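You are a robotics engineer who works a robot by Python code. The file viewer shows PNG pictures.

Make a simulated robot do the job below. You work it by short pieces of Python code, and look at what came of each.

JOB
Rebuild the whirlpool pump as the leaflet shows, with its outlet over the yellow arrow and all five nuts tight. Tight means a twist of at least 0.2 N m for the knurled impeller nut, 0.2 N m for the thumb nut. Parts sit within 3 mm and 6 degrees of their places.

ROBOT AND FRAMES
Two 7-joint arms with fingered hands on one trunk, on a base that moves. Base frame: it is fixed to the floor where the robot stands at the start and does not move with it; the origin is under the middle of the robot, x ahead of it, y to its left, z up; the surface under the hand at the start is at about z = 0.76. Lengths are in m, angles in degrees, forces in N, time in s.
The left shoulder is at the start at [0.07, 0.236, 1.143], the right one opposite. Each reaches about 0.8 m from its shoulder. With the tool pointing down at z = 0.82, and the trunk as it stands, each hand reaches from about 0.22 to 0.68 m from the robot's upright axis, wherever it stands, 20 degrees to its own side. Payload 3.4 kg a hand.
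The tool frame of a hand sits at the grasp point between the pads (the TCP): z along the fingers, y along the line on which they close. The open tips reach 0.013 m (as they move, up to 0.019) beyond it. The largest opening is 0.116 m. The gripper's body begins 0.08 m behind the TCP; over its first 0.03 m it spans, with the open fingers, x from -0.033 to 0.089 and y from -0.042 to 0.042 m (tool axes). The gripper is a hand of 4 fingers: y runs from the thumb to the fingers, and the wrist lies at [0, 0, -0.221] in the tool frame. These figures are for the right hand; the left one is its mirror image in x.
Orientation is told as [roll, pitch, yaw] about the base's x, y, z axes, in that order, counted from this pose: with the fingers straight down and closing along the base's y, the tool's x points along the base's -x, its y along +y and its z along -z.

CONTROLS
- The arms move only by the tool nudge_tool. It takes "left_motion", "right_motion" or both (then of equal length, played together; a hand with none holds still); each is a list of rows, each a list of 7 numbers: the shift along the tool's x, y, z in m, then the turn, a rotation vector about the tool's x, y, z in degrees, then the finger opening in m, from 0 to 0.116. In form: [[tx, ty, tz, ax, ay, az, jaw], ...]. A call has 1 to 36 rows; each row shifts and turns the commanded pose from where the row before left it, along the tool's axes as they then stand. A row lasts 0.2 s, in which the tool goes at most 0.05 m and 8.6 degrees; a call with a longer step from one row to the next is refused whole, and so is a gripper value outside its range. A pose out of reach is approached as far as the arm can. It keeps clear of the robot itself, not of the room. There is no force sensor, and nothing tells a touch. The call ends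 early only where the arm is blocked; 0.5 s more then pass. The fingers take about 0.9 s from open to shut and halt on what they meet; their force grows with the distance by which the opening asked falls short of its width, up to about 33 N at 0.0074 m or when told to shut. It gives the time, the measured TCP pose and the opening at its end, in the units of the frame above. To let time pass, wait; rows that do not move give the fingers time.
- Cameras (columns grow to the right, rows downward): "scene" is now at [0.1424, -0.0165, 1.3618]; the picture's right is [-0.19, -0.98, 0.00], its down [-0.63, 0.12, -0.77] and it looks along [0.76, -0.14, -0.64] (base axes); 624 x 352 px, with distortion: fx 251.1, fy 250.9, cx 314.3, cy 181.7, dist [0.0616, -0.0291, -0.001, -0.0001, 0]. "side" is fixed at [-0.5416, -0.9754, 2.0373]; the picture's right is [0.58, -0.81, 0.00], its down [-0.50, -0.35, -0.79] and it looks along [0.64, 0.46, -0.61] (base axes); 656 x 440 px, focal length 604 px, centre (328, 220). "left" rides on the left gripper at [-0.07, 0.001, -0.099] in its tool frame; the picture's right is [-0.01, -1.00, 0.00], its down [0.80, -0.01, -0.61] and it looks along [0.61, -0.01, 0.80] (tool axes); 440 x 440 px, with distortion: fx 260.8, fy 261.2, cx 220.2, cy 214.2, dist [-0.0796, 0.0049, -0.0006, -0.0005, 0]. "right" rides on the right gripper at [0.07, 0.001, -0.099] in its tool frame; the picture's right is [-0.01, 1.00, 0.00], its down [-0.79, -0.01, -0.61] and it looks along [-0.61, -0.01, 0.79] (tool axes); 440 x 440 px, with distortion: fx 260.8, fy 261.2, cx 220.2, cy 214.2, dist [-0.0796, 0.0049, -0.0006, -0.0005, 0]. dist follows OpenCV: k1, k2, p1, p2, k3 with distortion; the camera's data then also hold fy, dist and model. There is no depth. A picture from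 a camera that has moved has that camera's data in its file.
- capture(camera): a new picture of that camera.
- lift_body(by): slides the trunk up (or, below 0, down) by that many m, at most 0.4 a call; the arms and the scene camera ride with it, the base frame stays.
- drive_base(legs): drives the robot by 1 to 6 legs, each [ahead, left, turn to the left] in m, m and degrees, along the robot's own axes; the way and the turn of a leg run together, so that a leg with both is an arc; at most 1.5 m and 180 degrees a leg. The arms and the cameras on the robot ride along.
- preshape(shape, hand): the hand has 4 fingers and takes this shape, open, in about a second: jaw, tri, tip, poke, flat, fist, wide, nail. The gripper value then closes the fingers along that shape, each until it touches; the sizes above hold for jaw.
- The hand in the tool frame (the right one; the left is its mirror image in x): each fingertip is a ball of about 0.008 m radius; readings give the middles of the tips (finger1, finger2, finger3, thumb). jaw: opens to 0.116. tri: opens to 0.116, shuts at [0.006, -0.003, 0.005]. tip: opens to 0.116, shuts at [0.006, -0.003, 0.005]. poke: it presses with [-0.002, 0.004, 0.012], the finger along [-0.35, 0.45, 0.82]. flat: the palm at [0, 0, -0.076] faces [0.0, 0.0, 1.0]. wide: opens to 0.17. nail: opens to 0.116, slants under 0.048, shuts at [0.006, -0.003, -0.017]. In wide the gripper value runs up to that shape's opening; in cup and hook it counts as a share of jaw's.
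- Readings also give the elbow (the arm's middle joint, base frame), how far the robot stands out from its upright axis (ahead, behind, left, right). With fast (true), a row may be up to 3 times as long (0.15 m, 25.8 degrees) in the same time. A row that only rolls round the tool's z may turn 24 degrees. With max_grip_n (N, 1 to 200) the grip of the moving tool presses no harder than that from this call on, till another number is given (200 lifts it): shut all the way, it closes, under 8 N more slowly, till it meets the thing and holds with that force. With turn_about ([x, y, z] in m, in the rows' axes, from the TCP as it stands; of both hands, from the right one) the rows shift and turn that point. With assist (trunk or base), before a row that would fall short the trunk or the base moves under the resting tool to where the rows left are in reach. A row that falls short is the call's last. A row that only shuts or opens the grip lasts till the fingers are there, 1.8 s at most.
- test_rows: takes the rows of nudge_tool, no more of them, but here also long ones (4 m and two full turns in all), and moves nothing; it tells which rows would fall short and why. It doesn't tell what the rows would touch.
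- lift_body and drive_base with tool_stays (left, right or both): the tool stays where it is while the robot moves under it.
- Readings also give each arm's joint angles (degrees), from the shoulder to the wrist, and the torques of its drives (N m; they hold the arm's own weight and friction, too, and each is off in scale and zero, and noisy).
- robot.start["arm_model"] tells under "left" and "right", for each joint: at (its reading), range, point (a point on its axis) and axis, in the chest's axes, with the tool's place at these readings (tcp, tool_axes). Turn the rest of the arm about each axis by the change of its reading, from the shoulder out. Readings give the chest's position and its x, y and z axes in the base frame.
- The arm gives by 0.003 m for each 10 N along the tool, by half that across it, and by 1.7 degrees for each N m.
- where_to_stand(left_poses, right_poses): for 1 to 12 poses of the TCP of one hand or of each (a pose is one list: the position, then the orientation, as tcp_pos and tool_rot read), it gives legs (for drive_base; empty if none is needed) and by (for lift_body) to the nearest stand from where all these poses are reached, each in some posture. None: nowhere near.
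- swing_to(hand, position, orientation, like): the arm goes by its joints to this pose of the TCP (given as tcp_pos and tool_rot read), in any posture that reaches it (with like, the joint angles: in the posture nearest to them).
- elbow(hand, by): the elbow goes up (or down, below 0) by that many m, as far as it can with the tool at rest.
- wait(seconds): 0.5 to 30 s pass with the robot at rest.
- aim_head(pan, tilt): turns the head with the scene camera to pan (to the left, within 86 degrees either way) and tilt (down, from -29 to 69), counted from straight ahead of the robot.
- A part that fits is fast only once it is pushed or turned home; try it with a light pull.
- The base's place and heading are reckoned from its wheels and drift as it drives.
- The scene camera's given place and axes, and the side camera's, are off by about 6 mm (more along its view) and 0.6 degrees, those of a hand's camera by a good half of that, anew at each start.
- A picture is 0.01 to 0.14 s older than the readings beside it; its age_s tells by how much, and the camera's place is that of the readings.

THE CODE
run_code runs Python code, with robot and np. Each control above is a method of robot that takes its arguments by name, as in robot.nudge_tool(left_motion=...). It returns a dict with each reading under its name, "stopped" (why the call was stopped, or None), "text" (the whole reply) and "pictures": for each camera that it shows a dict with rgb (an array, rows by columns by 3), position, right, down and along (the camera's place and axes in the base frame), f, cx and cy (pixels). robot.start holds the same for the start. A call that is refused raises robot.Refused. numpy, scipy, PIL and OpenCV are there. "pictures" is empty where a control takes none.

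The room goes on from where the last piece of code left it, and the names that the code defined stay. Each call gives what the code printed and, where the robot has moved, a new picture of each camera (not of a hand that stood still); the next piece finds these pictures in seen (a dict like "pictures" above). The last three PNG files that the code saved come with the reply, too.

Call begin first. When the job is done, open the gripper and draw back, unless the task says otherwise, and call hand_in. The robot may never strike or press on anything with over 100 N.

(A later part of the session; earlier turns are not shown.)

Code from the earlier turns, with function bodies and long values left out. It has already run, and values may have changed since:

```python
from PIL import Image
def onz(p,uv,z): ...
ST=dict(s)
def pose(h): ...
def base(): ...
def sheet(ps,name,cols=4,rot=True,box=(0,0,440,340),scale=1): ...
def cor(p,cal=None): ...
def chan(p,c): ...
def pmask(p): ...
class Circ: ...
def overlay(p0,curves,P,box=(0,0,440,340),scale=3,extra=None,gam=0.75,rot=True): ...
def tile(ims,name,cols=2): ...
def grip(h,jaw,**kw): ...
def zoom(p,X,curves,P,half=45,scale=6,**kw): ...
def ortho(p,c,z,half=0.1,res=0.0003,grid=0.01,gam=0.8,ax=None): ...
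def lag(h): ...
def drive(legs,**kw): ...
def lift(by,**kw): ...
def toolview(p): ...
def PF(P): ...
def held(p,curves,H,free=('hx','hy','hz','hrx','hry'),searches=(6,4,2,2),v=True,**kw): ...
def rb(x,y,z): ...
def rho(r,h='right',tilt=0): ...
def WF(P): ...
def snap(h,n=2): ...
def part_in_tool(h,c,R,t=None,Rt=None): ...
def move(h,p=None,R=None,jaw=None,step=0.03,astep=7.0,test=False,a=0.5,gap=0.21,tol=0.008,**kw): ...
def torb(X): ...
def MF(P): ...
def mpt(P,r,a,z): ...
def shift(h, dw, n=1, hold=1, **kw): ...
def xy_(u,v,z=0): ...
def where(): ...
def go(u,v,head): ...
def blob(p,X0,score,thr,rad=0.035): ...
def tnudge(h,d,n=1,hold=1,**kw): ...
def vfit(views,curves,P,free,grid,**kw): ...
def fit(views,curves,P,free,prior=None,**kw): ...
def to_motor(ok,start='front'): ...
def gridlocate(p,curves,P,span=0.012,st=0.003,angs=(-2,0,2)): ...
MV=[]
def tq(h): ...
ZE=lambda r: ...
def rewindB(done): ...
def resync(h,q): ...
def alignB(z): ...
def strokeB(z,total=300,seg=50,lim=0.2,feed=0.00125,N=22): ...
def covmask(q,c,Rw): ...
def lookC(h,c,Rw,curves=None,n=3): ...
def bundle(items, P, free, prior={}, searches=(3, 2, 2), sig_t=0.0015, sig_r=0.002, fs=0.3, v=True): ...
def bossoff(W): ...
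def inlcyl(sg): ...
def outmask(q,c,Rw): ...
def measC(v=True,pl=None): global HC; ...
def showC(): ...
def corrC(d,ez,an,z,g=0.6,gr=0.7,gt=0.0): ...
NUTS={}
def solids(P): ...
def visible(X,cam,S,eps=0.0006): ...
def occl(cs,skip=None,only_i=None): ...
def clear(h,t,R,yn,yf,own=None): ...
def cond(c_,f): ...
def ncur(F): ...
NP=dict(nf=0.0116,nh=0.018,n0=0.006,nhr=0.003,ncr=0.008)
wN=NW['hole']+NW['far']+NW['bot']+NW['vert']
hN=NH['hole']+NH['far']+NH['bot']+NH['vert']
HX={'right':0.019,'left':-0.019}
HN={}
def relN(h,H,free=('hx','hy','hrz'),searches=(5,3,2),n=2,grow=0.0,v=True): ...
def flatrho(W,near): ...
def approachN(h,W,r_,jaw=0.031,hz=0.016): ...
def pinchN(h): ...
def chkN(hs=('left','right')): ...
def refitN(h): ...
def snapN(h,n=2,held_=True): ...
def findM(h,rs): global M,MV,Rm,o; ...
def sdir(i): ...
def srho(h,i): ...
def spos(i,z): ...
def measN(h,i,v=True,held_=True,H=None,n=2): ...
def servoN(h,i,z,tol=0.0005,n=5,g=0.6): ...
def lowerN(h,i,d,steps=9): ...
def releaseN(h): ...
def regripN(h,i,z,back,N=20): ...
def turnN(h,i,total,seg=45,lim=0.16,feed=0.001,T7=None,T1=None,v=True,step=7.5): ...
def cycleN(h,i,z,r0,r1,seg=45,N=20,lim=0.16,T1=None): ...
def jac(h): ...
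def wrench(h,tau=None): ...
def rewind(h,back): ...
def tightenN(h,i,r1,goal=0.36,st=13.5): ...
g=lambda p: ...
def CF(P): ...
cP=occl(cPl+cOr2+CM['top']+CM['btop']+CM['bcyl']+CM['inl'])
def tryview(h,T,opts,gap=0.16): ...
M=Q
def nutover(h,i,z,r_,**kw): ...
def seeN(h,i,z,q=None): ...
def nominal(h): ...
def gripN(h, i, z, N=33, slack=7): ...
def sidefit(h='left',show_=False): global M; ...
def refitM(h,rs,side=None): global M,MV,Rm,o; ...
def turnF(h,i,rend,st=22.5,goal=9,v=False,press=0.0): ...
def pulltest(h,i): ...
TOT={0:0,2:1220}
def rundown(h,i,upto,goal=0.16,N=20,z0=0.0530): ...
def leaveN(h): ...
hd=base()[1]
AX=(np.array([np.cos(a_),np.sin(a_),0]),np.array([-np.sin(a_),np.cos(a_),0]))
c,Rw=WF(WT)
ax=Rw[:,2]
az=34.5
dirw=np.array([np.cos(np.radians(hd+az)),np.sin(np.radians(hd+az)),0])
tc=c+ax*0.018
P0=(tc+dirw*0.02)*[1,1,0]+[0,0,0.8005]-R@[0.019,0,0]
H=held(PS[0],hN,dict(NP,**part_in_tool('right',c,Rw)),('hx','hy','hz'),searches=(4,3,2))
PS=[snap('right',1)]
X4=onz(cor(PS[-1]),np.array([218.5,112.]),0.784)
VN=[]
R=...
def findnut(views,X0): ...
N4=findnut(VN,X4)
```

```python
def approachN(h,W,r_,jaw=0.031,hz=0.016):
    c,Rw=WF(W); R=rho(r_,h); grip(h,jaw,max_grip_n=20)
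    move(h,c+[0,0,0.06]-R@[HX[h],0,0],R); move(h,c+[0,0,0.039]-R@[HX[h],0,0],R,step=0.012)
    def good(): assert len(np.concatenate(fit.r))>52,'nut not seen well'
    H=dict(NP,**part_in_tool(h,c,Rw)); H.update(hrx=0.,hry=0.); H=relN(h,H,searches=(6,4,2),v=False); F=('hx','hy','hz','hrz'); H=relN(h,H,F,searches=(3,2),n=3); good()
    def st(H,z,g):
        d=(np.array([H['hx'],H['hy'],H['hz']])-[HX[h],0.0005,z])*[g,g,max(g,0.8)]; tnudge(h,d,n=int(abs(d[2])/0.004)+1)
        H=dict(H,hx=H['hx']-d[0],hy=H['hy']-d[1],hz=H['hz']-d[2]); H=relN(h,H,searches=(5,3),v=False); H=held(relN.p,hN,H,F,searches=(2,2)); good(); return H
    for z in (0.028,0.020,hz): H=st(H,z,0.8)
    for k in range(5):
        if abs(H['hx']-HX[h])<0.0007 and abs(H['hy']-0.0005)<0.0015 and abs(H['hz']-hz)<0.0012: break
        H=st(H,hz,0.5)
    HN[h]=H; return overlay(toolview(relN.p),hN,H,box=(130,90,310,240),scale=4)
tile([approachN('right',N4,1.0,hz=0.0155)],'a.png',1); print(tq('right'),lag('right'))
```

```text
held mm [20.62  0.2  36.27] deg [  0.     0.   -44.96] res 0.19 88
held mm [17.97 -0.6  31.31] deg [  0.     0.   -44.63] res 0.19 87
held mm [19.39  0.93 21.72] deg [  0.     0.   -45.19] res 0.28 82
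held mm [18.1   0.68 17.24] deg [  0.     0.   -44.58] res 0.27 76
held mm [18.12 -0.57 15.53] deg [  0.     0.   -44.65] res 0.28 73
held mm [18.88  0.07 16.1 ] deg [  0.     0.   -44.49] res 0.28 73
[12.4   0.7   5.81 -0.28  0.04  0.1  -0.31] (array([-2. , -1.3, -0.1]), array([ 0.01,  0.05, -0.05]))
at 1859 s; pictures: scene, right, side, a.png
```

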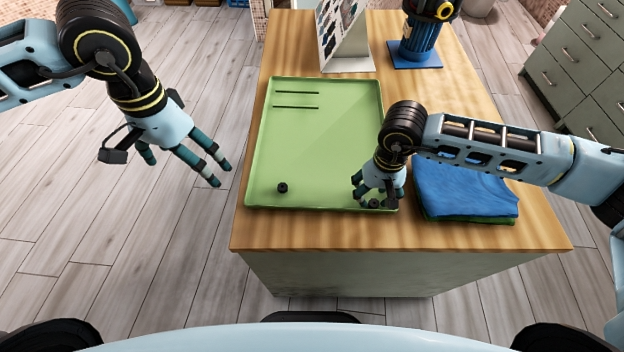

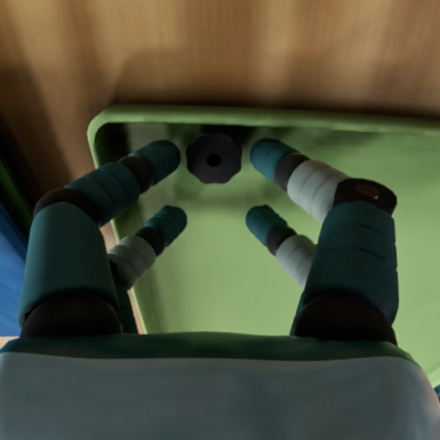

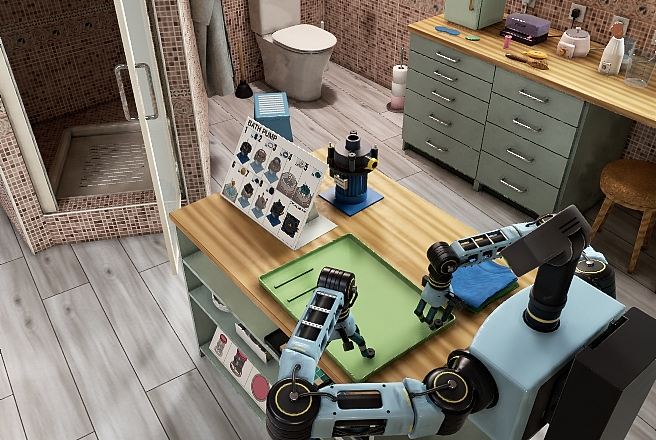

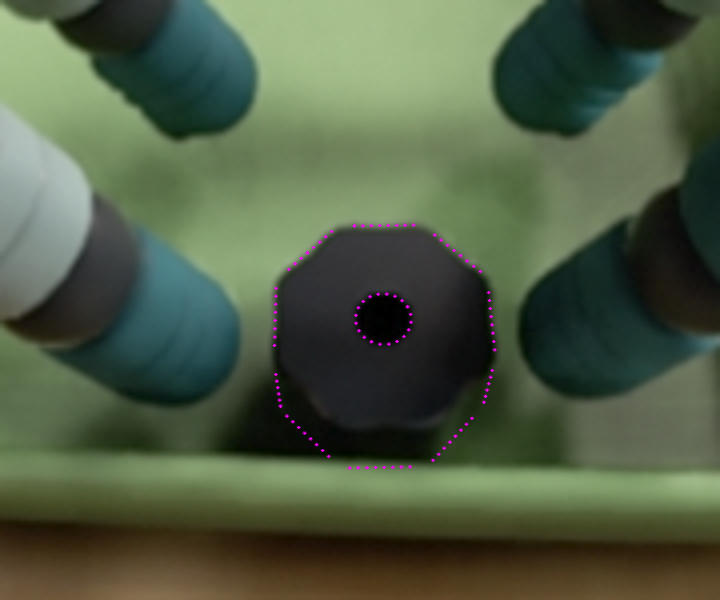

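```python
tnudge('right',[-0.0007,0.0008,0.0006])
pinchN('right')
move('right',rb(0.39,-0.22,0.93),rho(25),step=0.015,astep=4)
pl=snap('left',1); X1=blob(pl,xy_(0.483,-0.335,0.778),60-chan(pl,'G'),0,rad=0.025); print(torb(X1))
VN=[]
for r_ in (170,130):
    R=rho(r_,'left'); move('left',X1+[0,0,0.055]-R@[-0.019,0,0],R); VN.append(snap('left',3))
X1=blob(VN[-1],X1,60-chan(VN[-1],'G'),0,rad=0.02)
N1=findnut(VN,X1); r_=flatrho(N1,150); print(torb(WF(N1)[0]),r_)
tile([zoom(v,X1,wN,N1,half=45,scale=5,gam=0.55) for v in VN],'c.png',2)
```

```text
held mm [21.1   0.05 15.14] deg [  0.     0.   -44.14] res 0.14 64
held mm [21.45 -0.09 15.85] deg [ -0.71   3.95 -44.54] res 0.12 63
[[ 18.3  17.5   3.1]
 [-18.7   6.1   4.5]
 [-18.9  -5.1   5. ]
 [ 18.3 -17.8   3.7]]
[0.4289 0.0731 0.778 ]
inliers 94 of 170 {'wx': 0.3654, 'wy': -0.4974, 'wrz': 0.5267}
[0.4302 0.0664 0.766 ] 133.7644964094814
at 1874 s; pictures: scene, right, left, side, a.png, b.png, c.png
```

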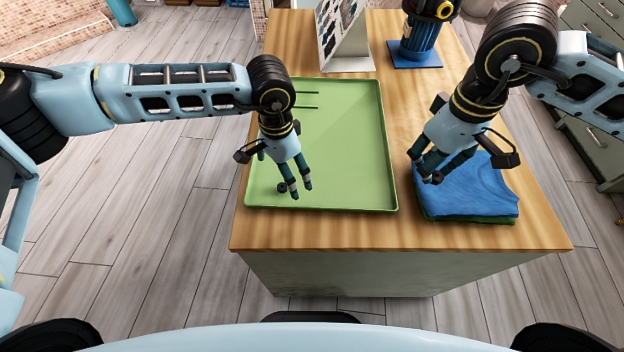

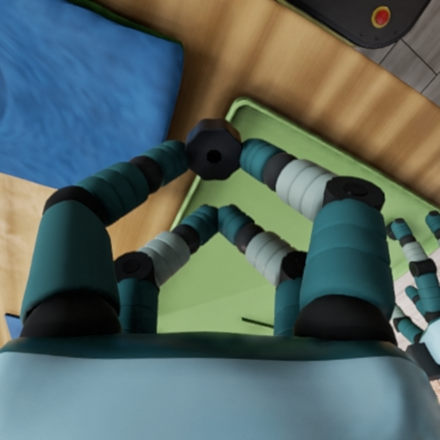

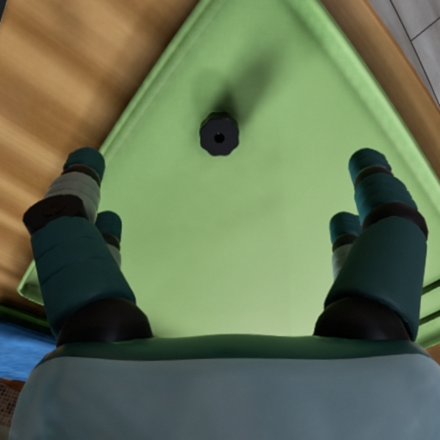

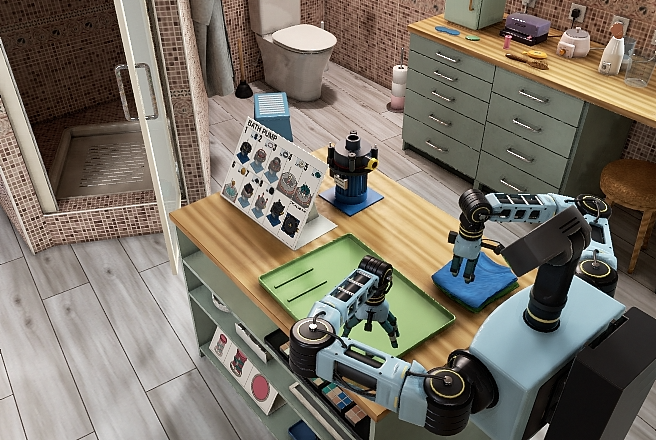

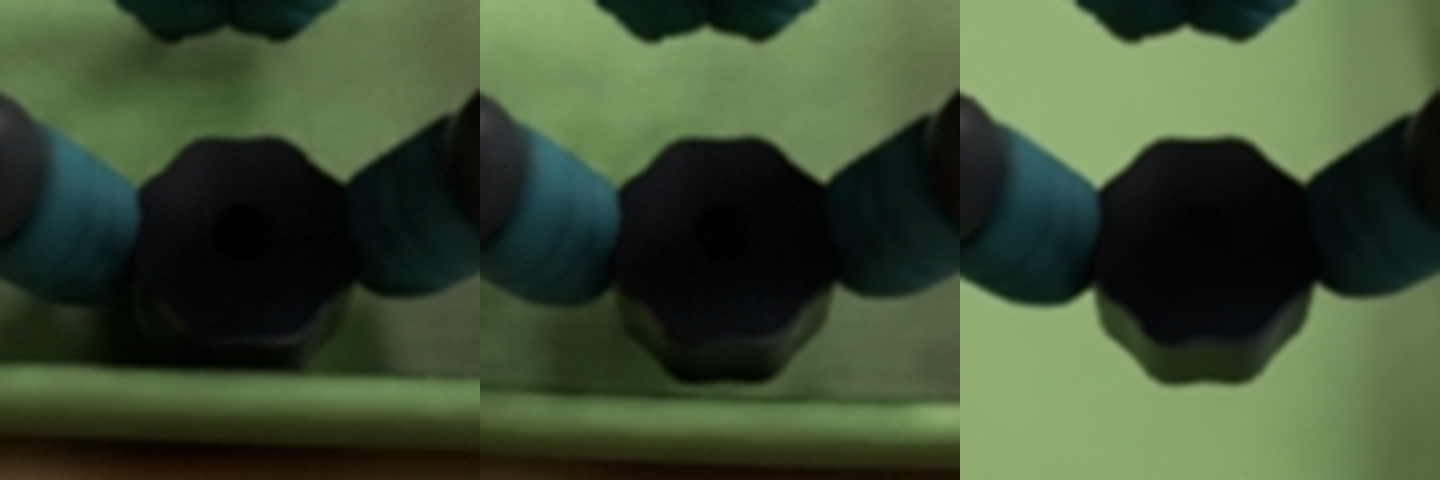

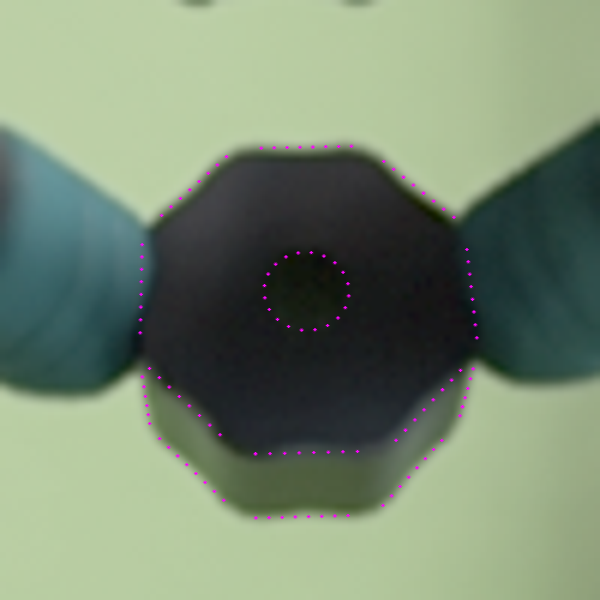

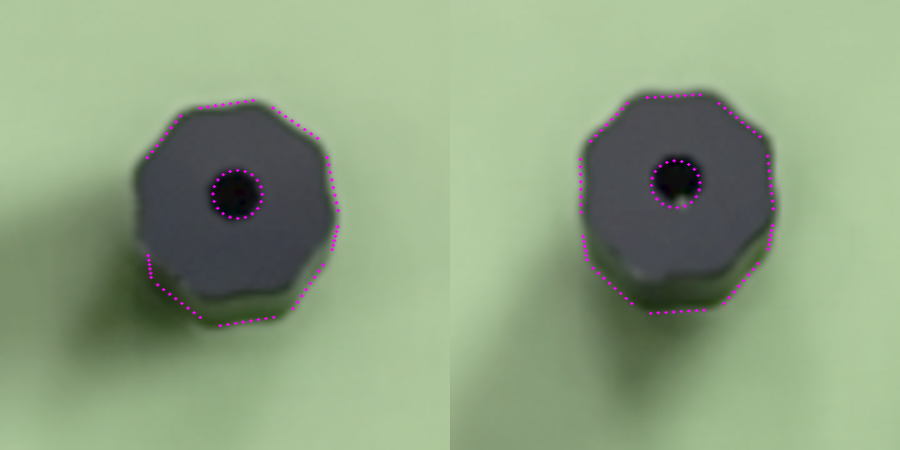

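```python
a=approachN('left',N1,r_,hz=0.0153); pinchN('left'); chkN()
```

```text
held mm [-20.26  -0.02  35.44] deg [   0.      0.   -181.48] res 0.17 92
held mm [-18.99  -0.38  29.63] deg [   0.      0.   -181.49] res 0.15 90
held mm [-18.88   0.89  21.32] deg [   0.      0.   -181.42] res 0.19 94
held mm [-19.56   0.09  18.15] deg [   0.      0.   -181.44] res 0.21 93
held mm [-19.8    1.02  15.72] deg [   0.      0.   -181.16] res 0.2 93
held mm [-19.47   1.29  15.08] deg [   0.      0.   -181.27] res 0.21 93
held mm [-18.6   -0.24  13.86] deg [   0.      0.   -185.92] res 0.22 79
held mm [-18.7   -0.5   13.87] deg [  -1.23   -0.49 -185.15] res 0.2 81
[[-18.9  18.4   5.2]
 [ 18.8   5.    4.5]
 [ 19.1  -4.9   5.6]
 [-19.5 -18.6   5.1]]
left [0. 0.] width 37.0 79 | right [ 0.1 -0. ] width 34.6 70 |
at 1887 s; pictures: scene, left, side, a.png, b.png
```

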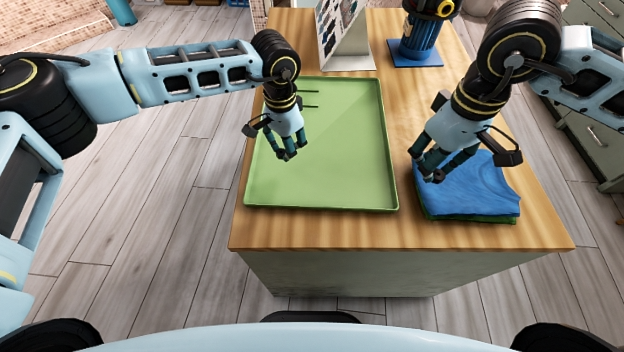

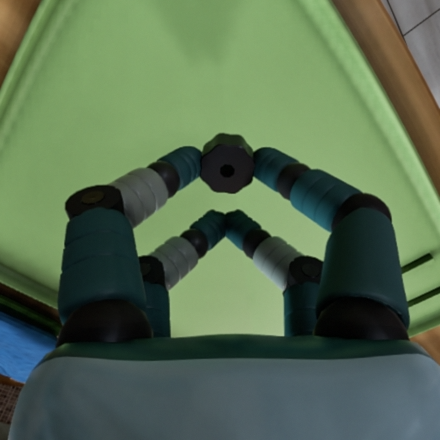

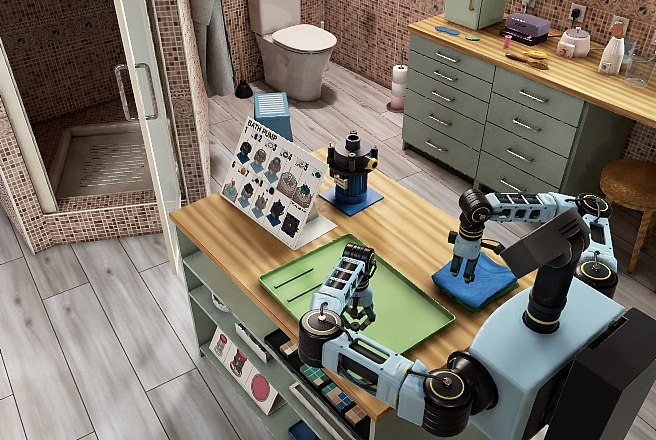

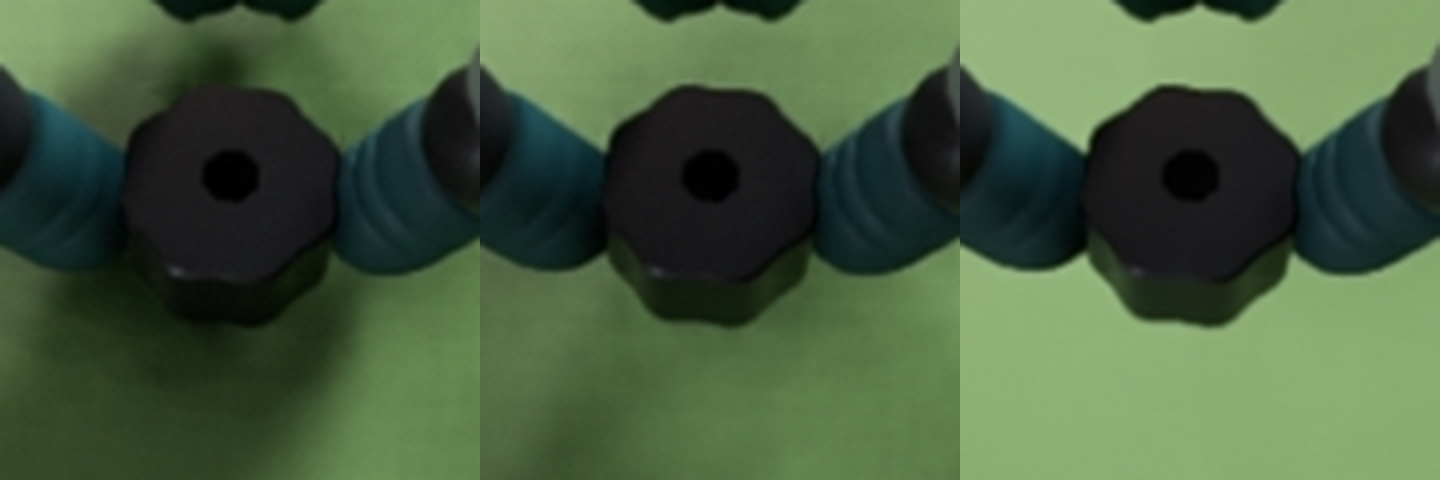

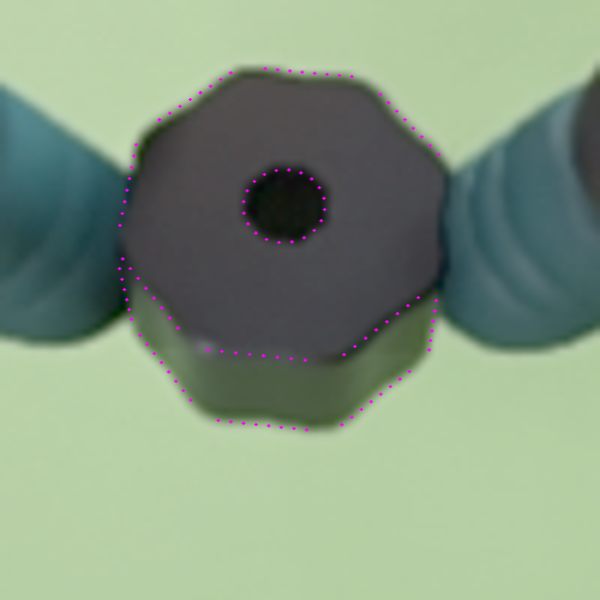

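```python
move('left',rb(0.39,0.18,0.93),rho(160,'left'),step=0.015,astep=4)
lift(0.18); go(0.56,-0.815,90); chkN()
to_motor(chkN,start='side'); hd=base()[1]
move('left',rb(0.38,0.27,1.12),rho(155,'left'),step=0.015,astep=4)
move('right',rb(0.39,-0.22,1.10),rho(80),step=0.015,astep=5); refitN('right')
findM('right',(90,150))
```

```text
left [ 0.  -0.3] width 36.9 79 | right [ 0.2 -0.4] width 34.6 67 | 
table fix: shift [-0.018 -0.007] turn 0.1 score 24.9 n 123
at u,v,head 1.092 -0.825 88.7 t 1899.5
left [ 0.4 -0.6] width 35.0 76 | right [ 0.4 -0.2] width 34.7 77 | 
table fix: shift [ 0.017 -0.014] turn 2.5 score 23.7 n 134
at u,v,head 1.475 0.228 178.1 t 1910.4
left [ 0.4 -0.5] width 35.0 77 | right [ 0.4 -0.2] width 34.7 78 | 
table fix: shift [ 0.007 -0.   ] turn 0.1 score 28.0 n 149
at u,v,head 1.384 0.247 179.8 t 1912.4
held mm [21.15 -0.22 15.06] deg [  0.     0.   -43.29] res 0.2 65
n 278 med 0.29 per view [0.15, 0.5]
{'mx': 0.9017, 'my': -0.0261, 'mz': 0.9211, 'ma': 3.0033}
[ 0.4743 -0.0024  0.9211] 2.87401060051738
at 1926 s; pictures: scene, right, left, side, a.png
```

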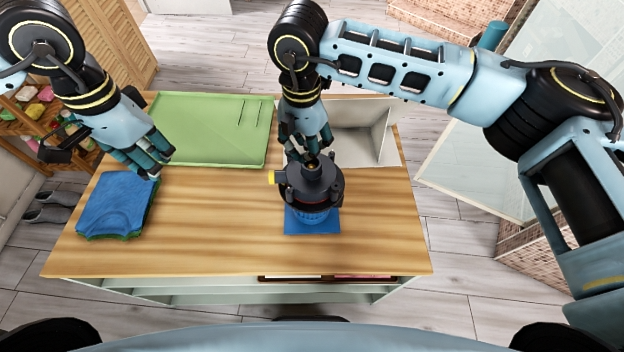

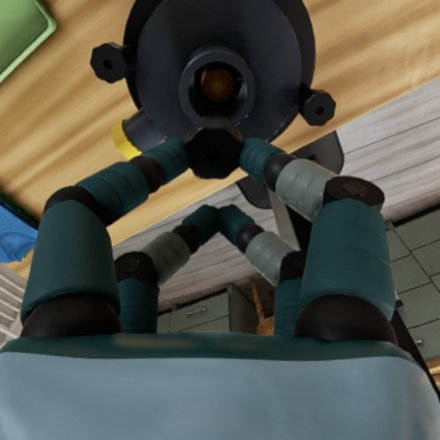

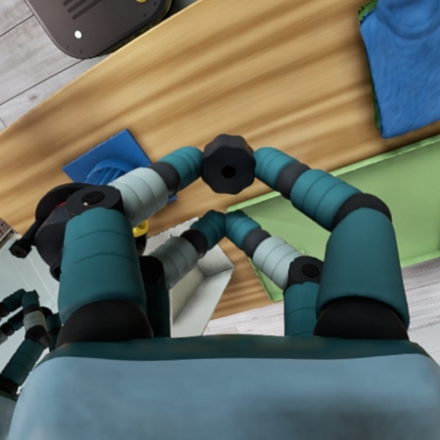

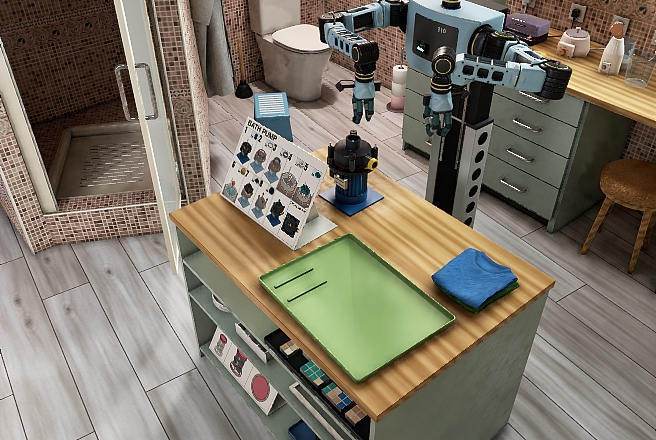

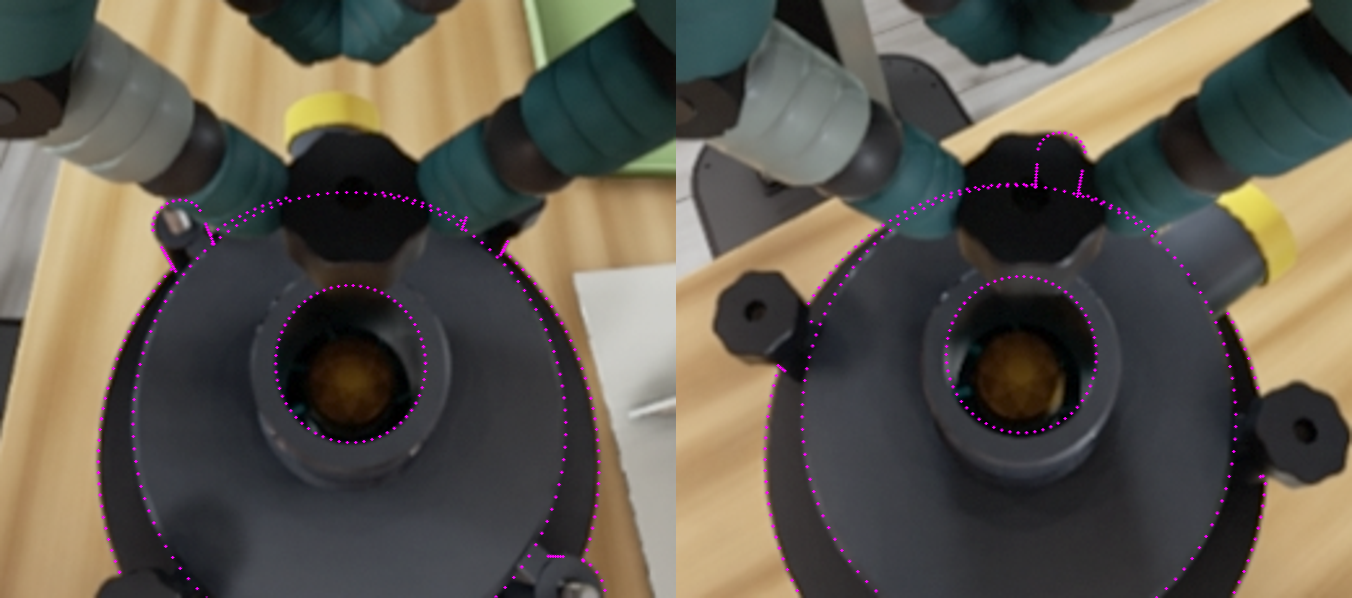

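```python
def nhole(i):
    def fn(P,p): return mpt(P,0.0772,45+90*i,NUTS.get(i,0.05)+0.018),0.003,MF(P)[1]
    return cond(Circ(fn,'lum',1,None,2.5,n=16),lambda P,p:i in NUTS)
cNH=occl([nhole(i) for i in range(4)])
print(NUTS)
items=[(v,[(cP+cNH,v['mask'])]) for v in MV]
M=bundle(items,M,['mx','my','mz','ma'],prior={'mz':(0.9213,0.0005),'ma':(M['ma'],0.01)},searches=(3,2,2),sig_t=0.001,sig_r=0.003); o,Rm=MF(M); print(torb(o),np.degrees(M['ma'])-hd)
a=overlay(bundle.q[1],cP+cNH,M,box=(80,0,360,230),scale=2.6)
h='right'; i=1; r0=srho(h,i)+67.5; r1=r0-135; print(r0)
nutover(h,i,0.13,r0,step=0.015,astep=5); refitN(h)
nutover(h,i,0.071,r0,step=0.012); d=measN(h,i)
tile([a,overlay(measN.q,cP,M,box=(140,0,440,250),scale=2.4,gam=0.6)],'a.png',2)
```

```text
{2: 0.0494, 0: np.float64(0.04961982576026016)}
n 305 med 0.14 sd [1.36 0.91 0.48 2.68]
[ 0.4747 -0.0032  0.9213] 2.8505049021792104
205.3505049021792
held mm [21.97 -0.21 15.04] deg [  0.     0.   -45.98] res 0.18 55
rho  205 nut [-0.67  0.69 70.71] cmd [ 0. -0. 71.] res 0.16 tq [13.72 -1.12 -0.02 -0.24] rl -0.25
at 1930 s; pictures: scene, right, side, a.png
```

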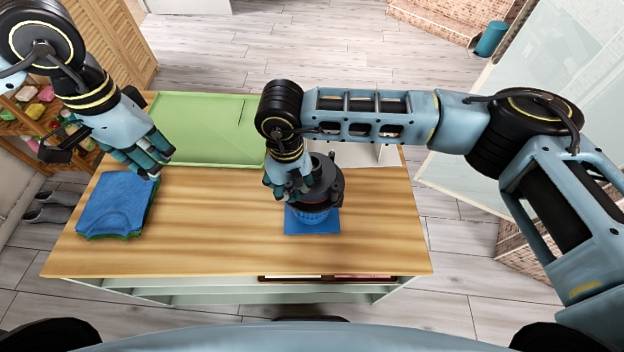

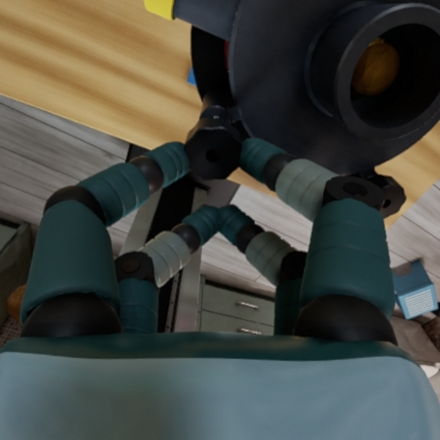

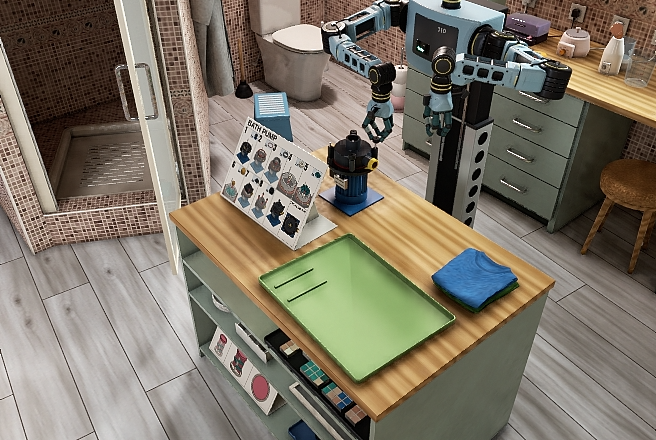

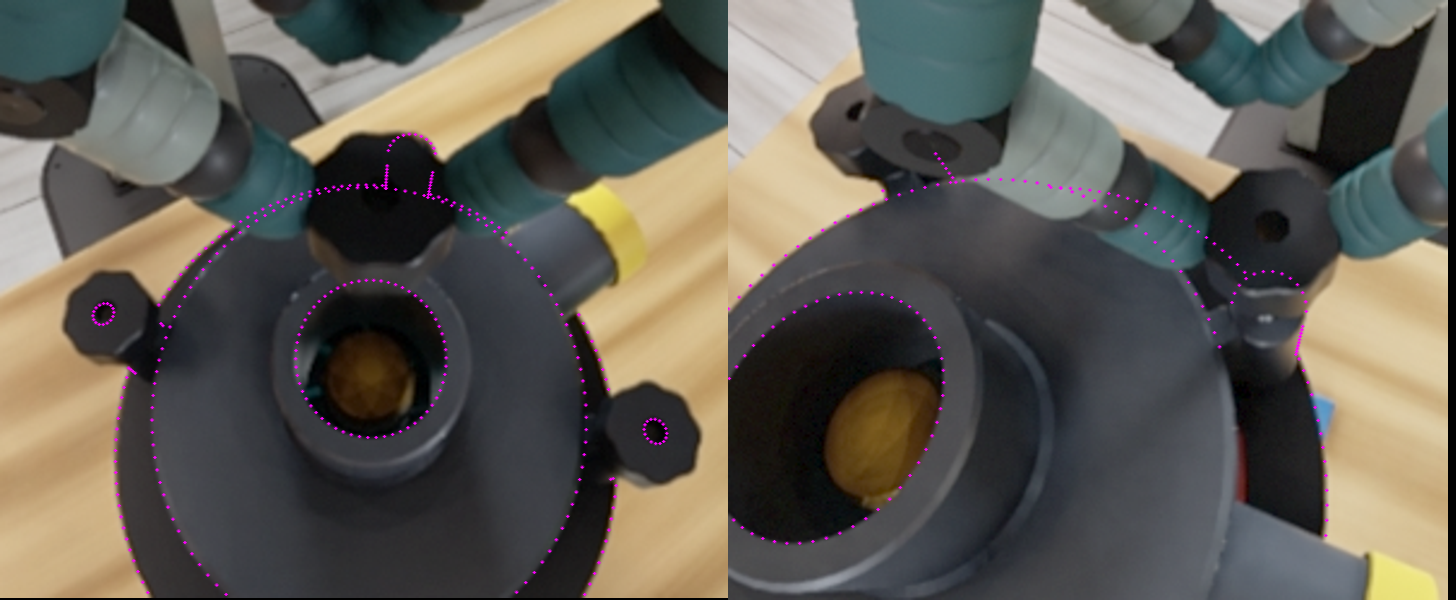

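```python
HN[h]['hx']=0.0216
d=servoN(h,i,0.0632); d=lowerN(h,i,d,steps=11)
```

```text
rho  205 nut [-1.01  0.53 70.7 ] cmd [-0.3 -0.1 71. ] res 0.17 tq [13.72 -1.12 -0.02 -0.24] rl -0.25
rho  205 nut [-0.69 -0.06 62.89] cmd [ 0.3 -0.5 64.2] res 0.18 tq [12.76 -2.1   0.03 -0.27] rl -0.25
rho  205 nut [ 0.43 -1.05 63.17] cmd [ 0.7 -0.4 64.5] res 0.18 tq [13.46 -1.28  0.03 -0.23] rl -0.25
rho  205 nut [-0.29  0.06 63.09] cmd [ 0.4  0.2 64.6] res 0.19 tq [13.67 -1.47  0.14 -0.27] rl -0.25
rho  205 nut [-0.07 -0.7  61.72] cmd [ 0.5  0.2 63.3] res 0.15 tq [12.71 -0.7   0.06 -0.23] rl -0.25
rho  205 nut [ 0.11 -0.56 60.18] cmd [ 0.6  0.5 62. ] res 0.12 tq [12.76 -1.57  0.04 -0.28] rl -0.25
rho  205 nut [ 0.53 -0.23 58.57] cmd [ 0.5  0.7 60.7] res 0.12 tq [13.25 -1.92  0.08 -0.24] rl -0.25
rho  205 nut [ 0.41 -0.52 56.81] cmd [ 0.3  0.8 59.4] res 0.12 tq [12.78 -1.74 -0.09 -0.25] rl -0.25
rho  205 nut [ 0.6  -0.34 56.21] cmd [ 0.1  1.  58.1] res 0.17 tq [12.9  -2.14 -0.02 -0.28] rl -0.25
rho  205 nut [ 0.22  0.07 55.11] cmd [-0.1  1.1 56.8] res 0.14 tq [13.43 -1.51  0.02 -0.26] rl -0.25
rho  205 nut [ 0.17 -0.15 54.38] cmd [-0.2  1.1 55.5] res 0.16 tq [12.99 -2.08 -0.12 -0.25] rl -0.25
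rho  205 nut [-0.05 -0.26 53.58] cmd [-0.2  1.1 54.2] res 0.17 tq [12.93 -1.77 -0.02 -0.18] rl -0.25
rho  205 nut [ 0.28  0.09 53.18] cmd [-0.2  1.2 52.9] res 0.11 tq [10.59 -2.11 -0.12 -0.3 ] rl -0.15
at 1939 s; pictures: scene, right, side, a.png
```

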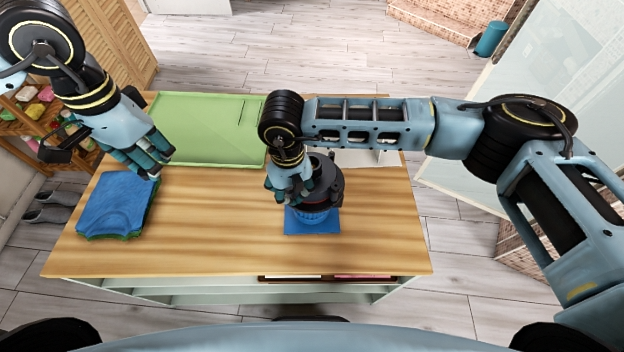

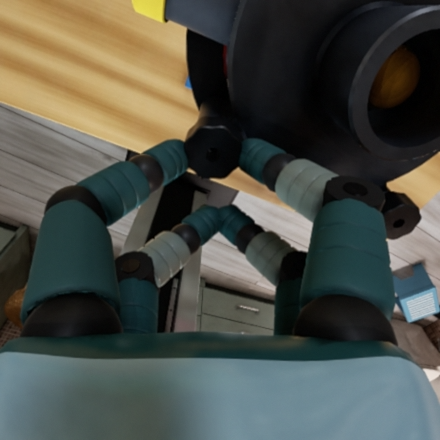

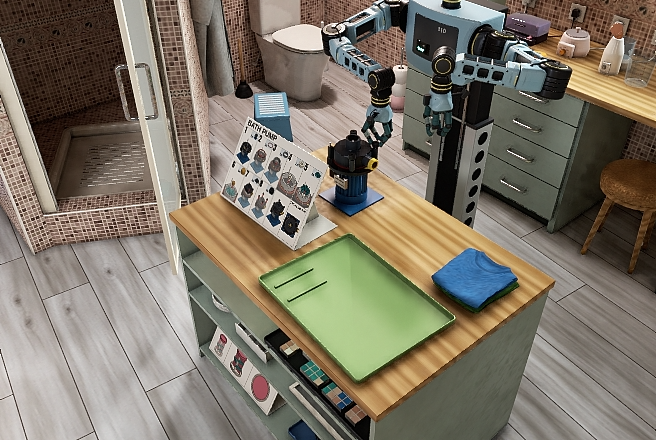

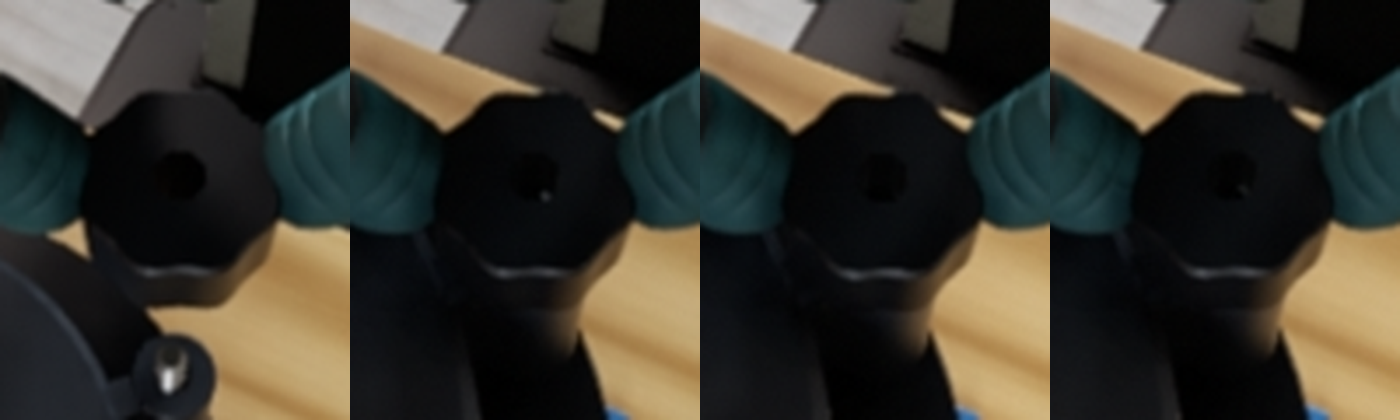

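```python
TOT[1]=turnN(h,i,135,T7=-0.22,lim=0.25)
d0=turnN.d; shift(h,[0,0,0.0036],n=2); d=measN(h,i); assert d[2]-d0[2]<0.0016
shift(h,[0,0,-0.002]); NUTS[1]=0.0527
leaveN(h); move(h,rb(0.37,-0.25,1.12),rho(60),gap=0.18)
chkN(['left'])
drive([[0,-0.14,0]]); where(); chkN(['left'])
move('left',rb(0.39,0.30,1.10),rho(130,'left'),step=0.015,astep=5); refitN('left')
def findM(h,rs,held_=True):
    global M,o,Rm,MV
    MV=[]
    for r_ in rs:
        R=rho(r_,h); move(h,mpt(M,0,0,0.16)-R@[HX[h]*1.0,0,0],R,step=0.015 if held_ else 0.025,astep=5 if held_ else 7,gap=0.18); MV.append(snapN(h,2,held_))
    M0=gridlocate(MV[0],cP,M,st=0.002); M0=fit(MV,cP,M0,['mx','my'],searches=(5,3,2),verbose=False)
    M=bundle([(v,[(cP+cNH,pmask(v))]) for v in MV],M0,['mx','my','mz','ma'],prior={'mz':(0.9213,0.0005),'ma':(M['ma'],0.01)},searches=(3,2,2),sig_t=0.001,sig_r=0.003); o,Rm=MF(M); print(torb(o),np.degrees(M['ma'])-base()[1])
    tile([overlay(v,cP+cNH,M,box=(80,0,360,230),scale=2.6) for v in bundle.q],'a.png',2)
findM('left',(100,150))
```

```text
rho  205 nut [ 0.28  0.09 53.19] cmd [-0.2  1.2 52.9] res 0.11 tq [10.59 -2.11 -0.12 -0.3 ] rl -0.15
rho  161 nut [ 0.38 -0.02 53.64] cmd [-0.3  1.2 52.7] res 0.14 tq [11.8  -1.61  0.15 -0.2 ] rl 0.25
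rho  115 nut [ 0.32  0.66 53.49] cmd [-0.5  1.2 52.6] res 0.11 tq [11.67 -2.51 -0.1  -0.17] rl -0.05
rho   70 nut [ 0.24  0.98 53.13] cmd [-0.6  1.  52.5] res 0.21 tq [11.77 -2.21  0.49 -0.13] rl 0.05
rho   70 nut [ 0.27  1.08 53.81] cmd [-0.6  1.  56.1] res 0.22 tq [14.34 -2.94  0.39 -0.1 ] rl -0.15
left [ 0.5 -0.5] width 35.0 77 | 
at u,v,head 1.383 0.397 179.6 t 1954.6
left [ 0.5 -0.5] width 35.0 75 | 
held mm [-18.22  -0.81  13.68] deg [   0.      0.   -186.52] res 0.19 64
n 384 med 0.18 sd [0.84 0.89 0.73 4.41]
[0.4723 0.1449 0.921 ] 2.8110550237778114
at 1962 s; pictures: scene, right, left, side, a.png
```

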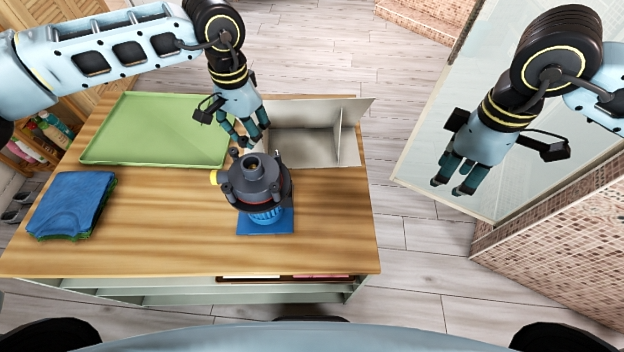

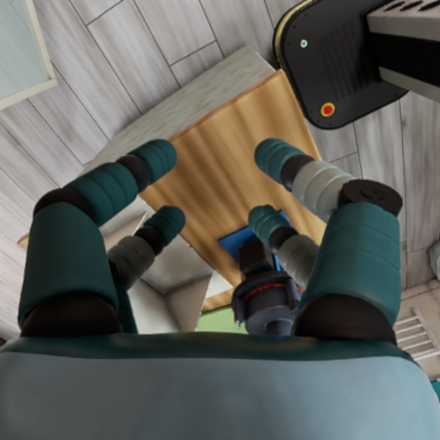

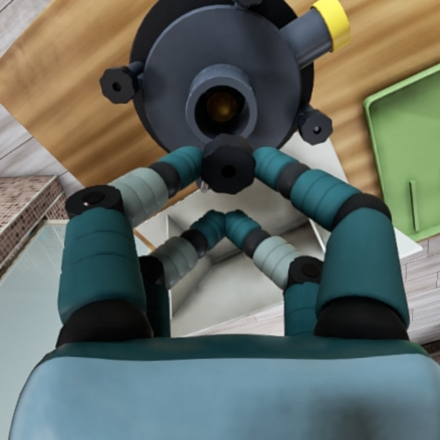

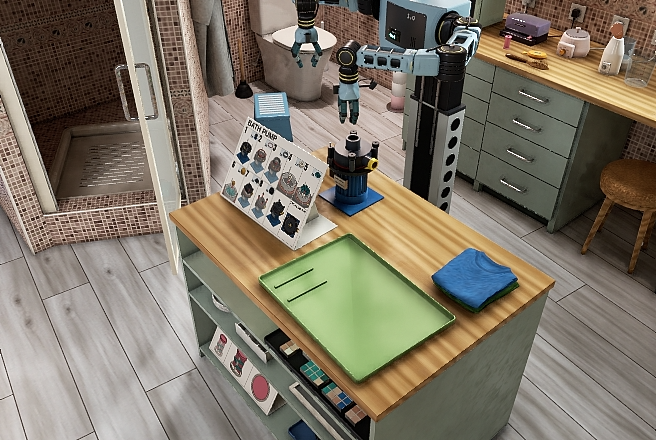

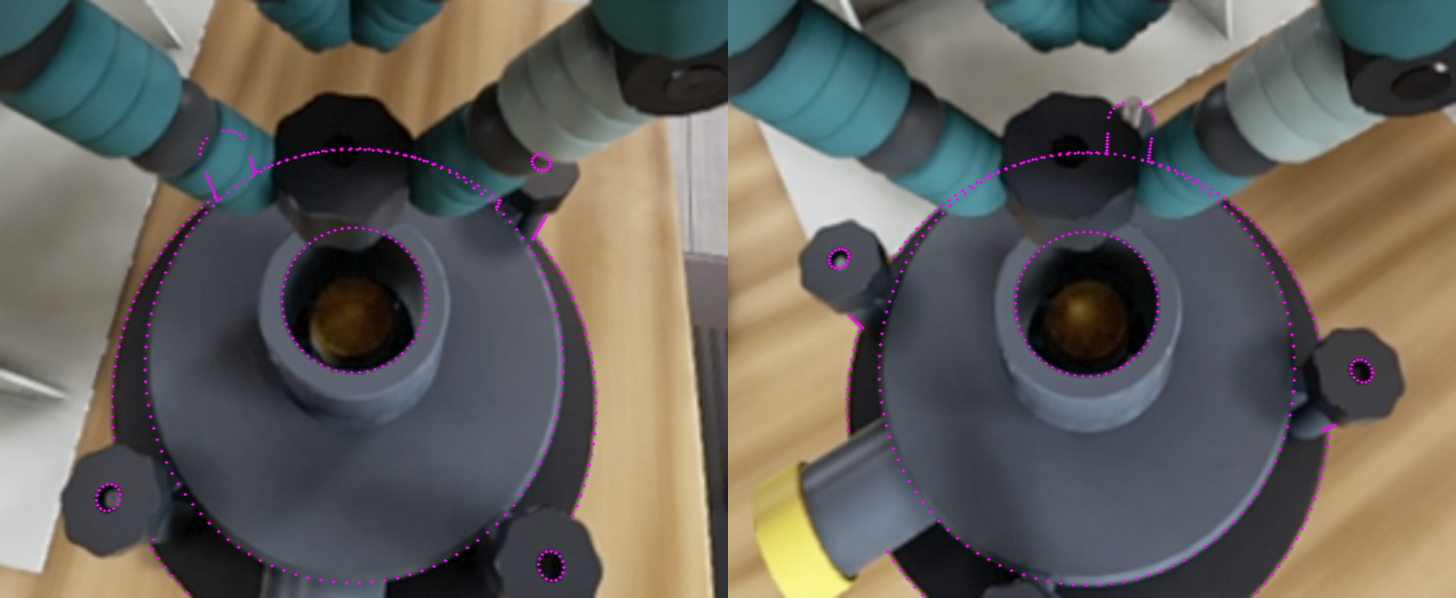

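```python
h='left'; i=3; r0=srho(h,i)+67.5; r1=r0-135; print(r0)
nutover(h,i,0.13,r0-40,step=0.015,astep=5); refitN(h)
R=rho(r0+6,h); s=move(h,spos(i,0.05)-R@PF(HN[h])[0],R,test=True); print(s, ST['left_joint angles'])
```

```text
205.31105502377784
held mm [-18.46  -0.76  13.38] deg [   0.      0.   -186.08] res 0.2 76
every row is in reach gap 0.376 [93.1, 20.8, -93.3, 73.1, -86.9, 88.5, 127.3]
at 1965 s; pictures: scene, left, side
```

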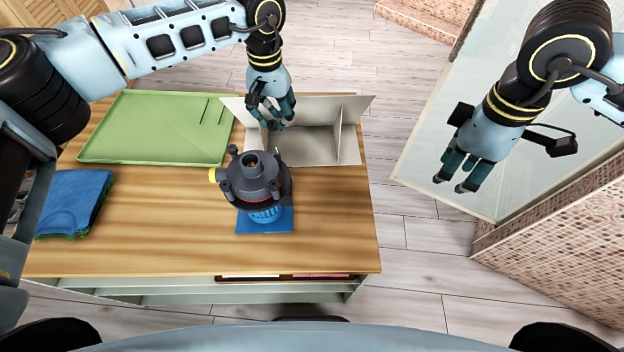

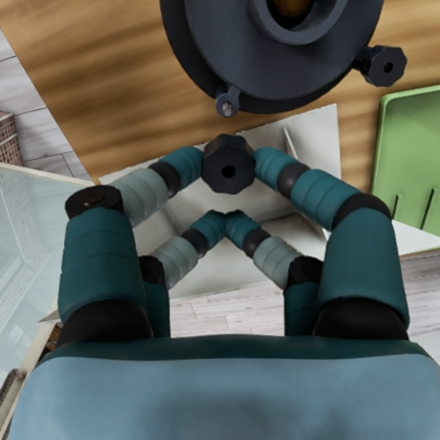

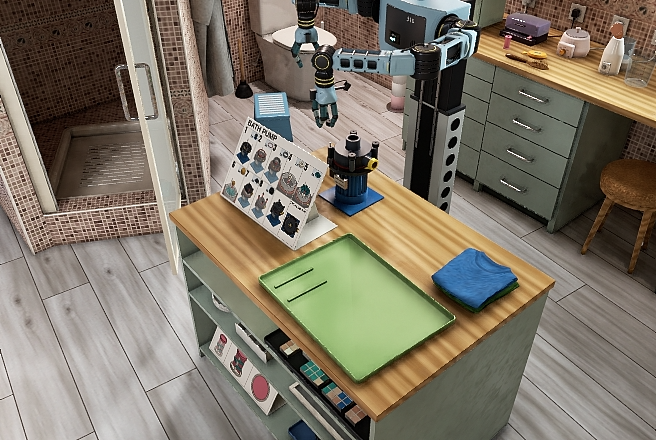

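```python
nutover(h,i,0.11,r0-2,step=0.015,astep=5); nutover(h,i,0.071,r0-2,step=0.012)
d=servoN(h,i,0.0632); d=lowerN(h,i,d,steps=11); print(ST['left_joint angles'])
```

```text
rho  204 nut [ 2.13 -0.38 74.27] cmd [-0. -0. 71.] res 0.13 tq [13.14  0.9  -0.18  0.  ] rl 0.39
rho  204 nut [ 0.45 -0.75 65.16] cmd [-1.3  0.2 61. ] res 0.15 tq [12.52  0.85 -0.21 -0.01] rl 0.39
rho  204 nut [-0.45  0.34 62.09] cmd [-1.5  0.7 59.3] res 0.16 tq [13.22  0.59 -0.07 -0.01] rl 0.29
rho  204 nut [ 0.26  0.4  63.17] cmd [-1.3  0.5 60.3] res 0.17 tq [14.42  0.33 -0.13 -0.08] rl 0.29
rho  204 nut [ 0.3   0.3  62.34] cmd [-1.4  0.3 59. ] res 0.13 tq [13.28  1.37 -0.23 -0.09] rl 0.29
rho  204 nut [-0.43 -0.31 60.61] cmd [-1.5  0.2 57.7] res 0.18 tq [13.12  0.76 -0.28  0.  ] rl 0.29
rho  204 nut [-0.4  -0.24 59.96] cmd [-1.3  0.3 56.4] res 0.17 tq [13.07  0.33 -0.25 -0.07] rl 0.29
[86.7, 22.3, -96.7, 73.3, -91.1, 81.2, 164.7]
at 1972 s; pictures: scene, left, side, a.png
```

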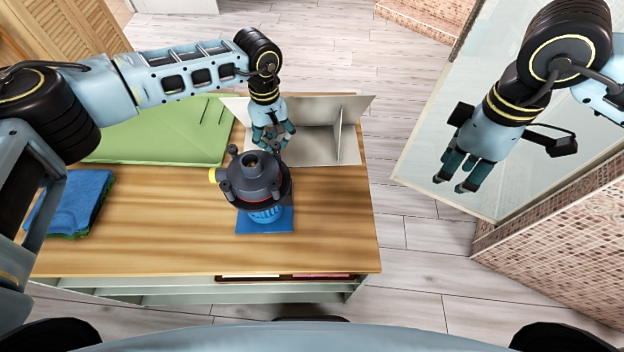

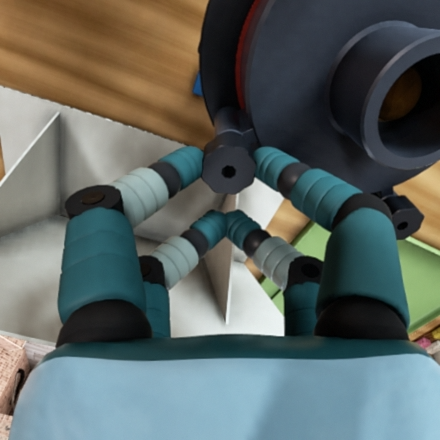

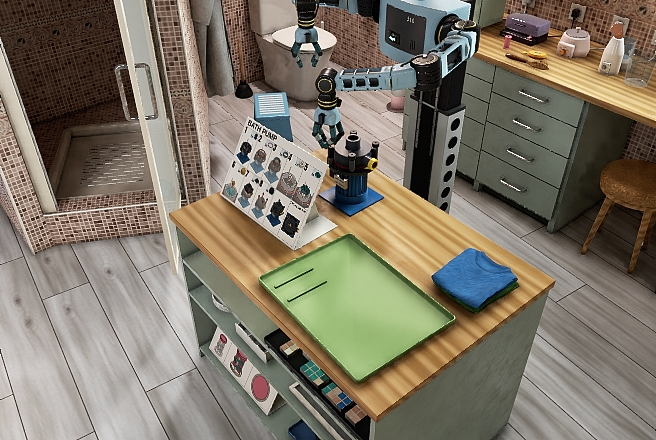

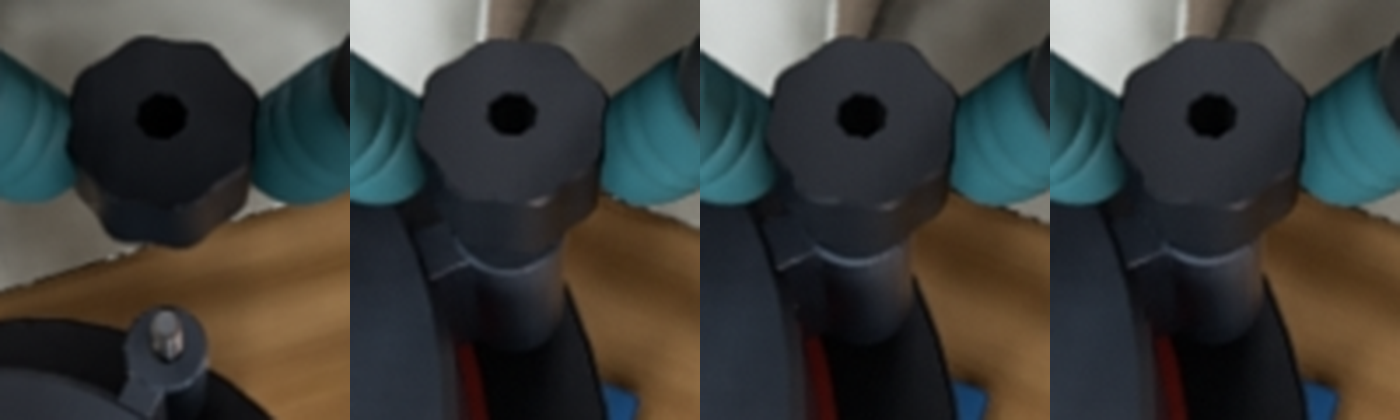

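```python
d=lowerN(h,i,d,steps=8)
```

```text
rho  204 nut [-0.52 -0.58 58.54] cmd [-1.2  0.4 55.1] res 0.15 tq [13.01 -0.25 -0.45 -0.01] rl 0.29
rho  204 nut [-0.36 -0.01 57.05] cmd [-1.   0.6 53.8] res 0.12 tq [13.67  1.23 -0.42 -0.12] rl 0.19
rho  204 nut [-0.64  0.   55.55] cmd [-0.8  0.7 52.5] res 0.14 tq [14.38  1.78 -0.79  0.02] rl 0.29
rho  204 nut [-0.64 -0.08 55.27] cmd [-0.6  0.7 51.2] res 0.15 tq [13.28  1.03 -0.83 -0.04] rl 0.19
rho  204 nut [-0.72 -0.13 55.06] cmd [-0.3  0.7 49.9] res 0.14 tq [12.1   1.5  -0.87  0.02] rl 0.19
rho  204 nut [-0.66 -0.2  54.82] cmd [-0.   0.7 48.6] res 0.14 tq [11.9   0.63 -0.87 -0.02] rl 0.19
at 1975 s; pictures: scene, left, side, a.png
```

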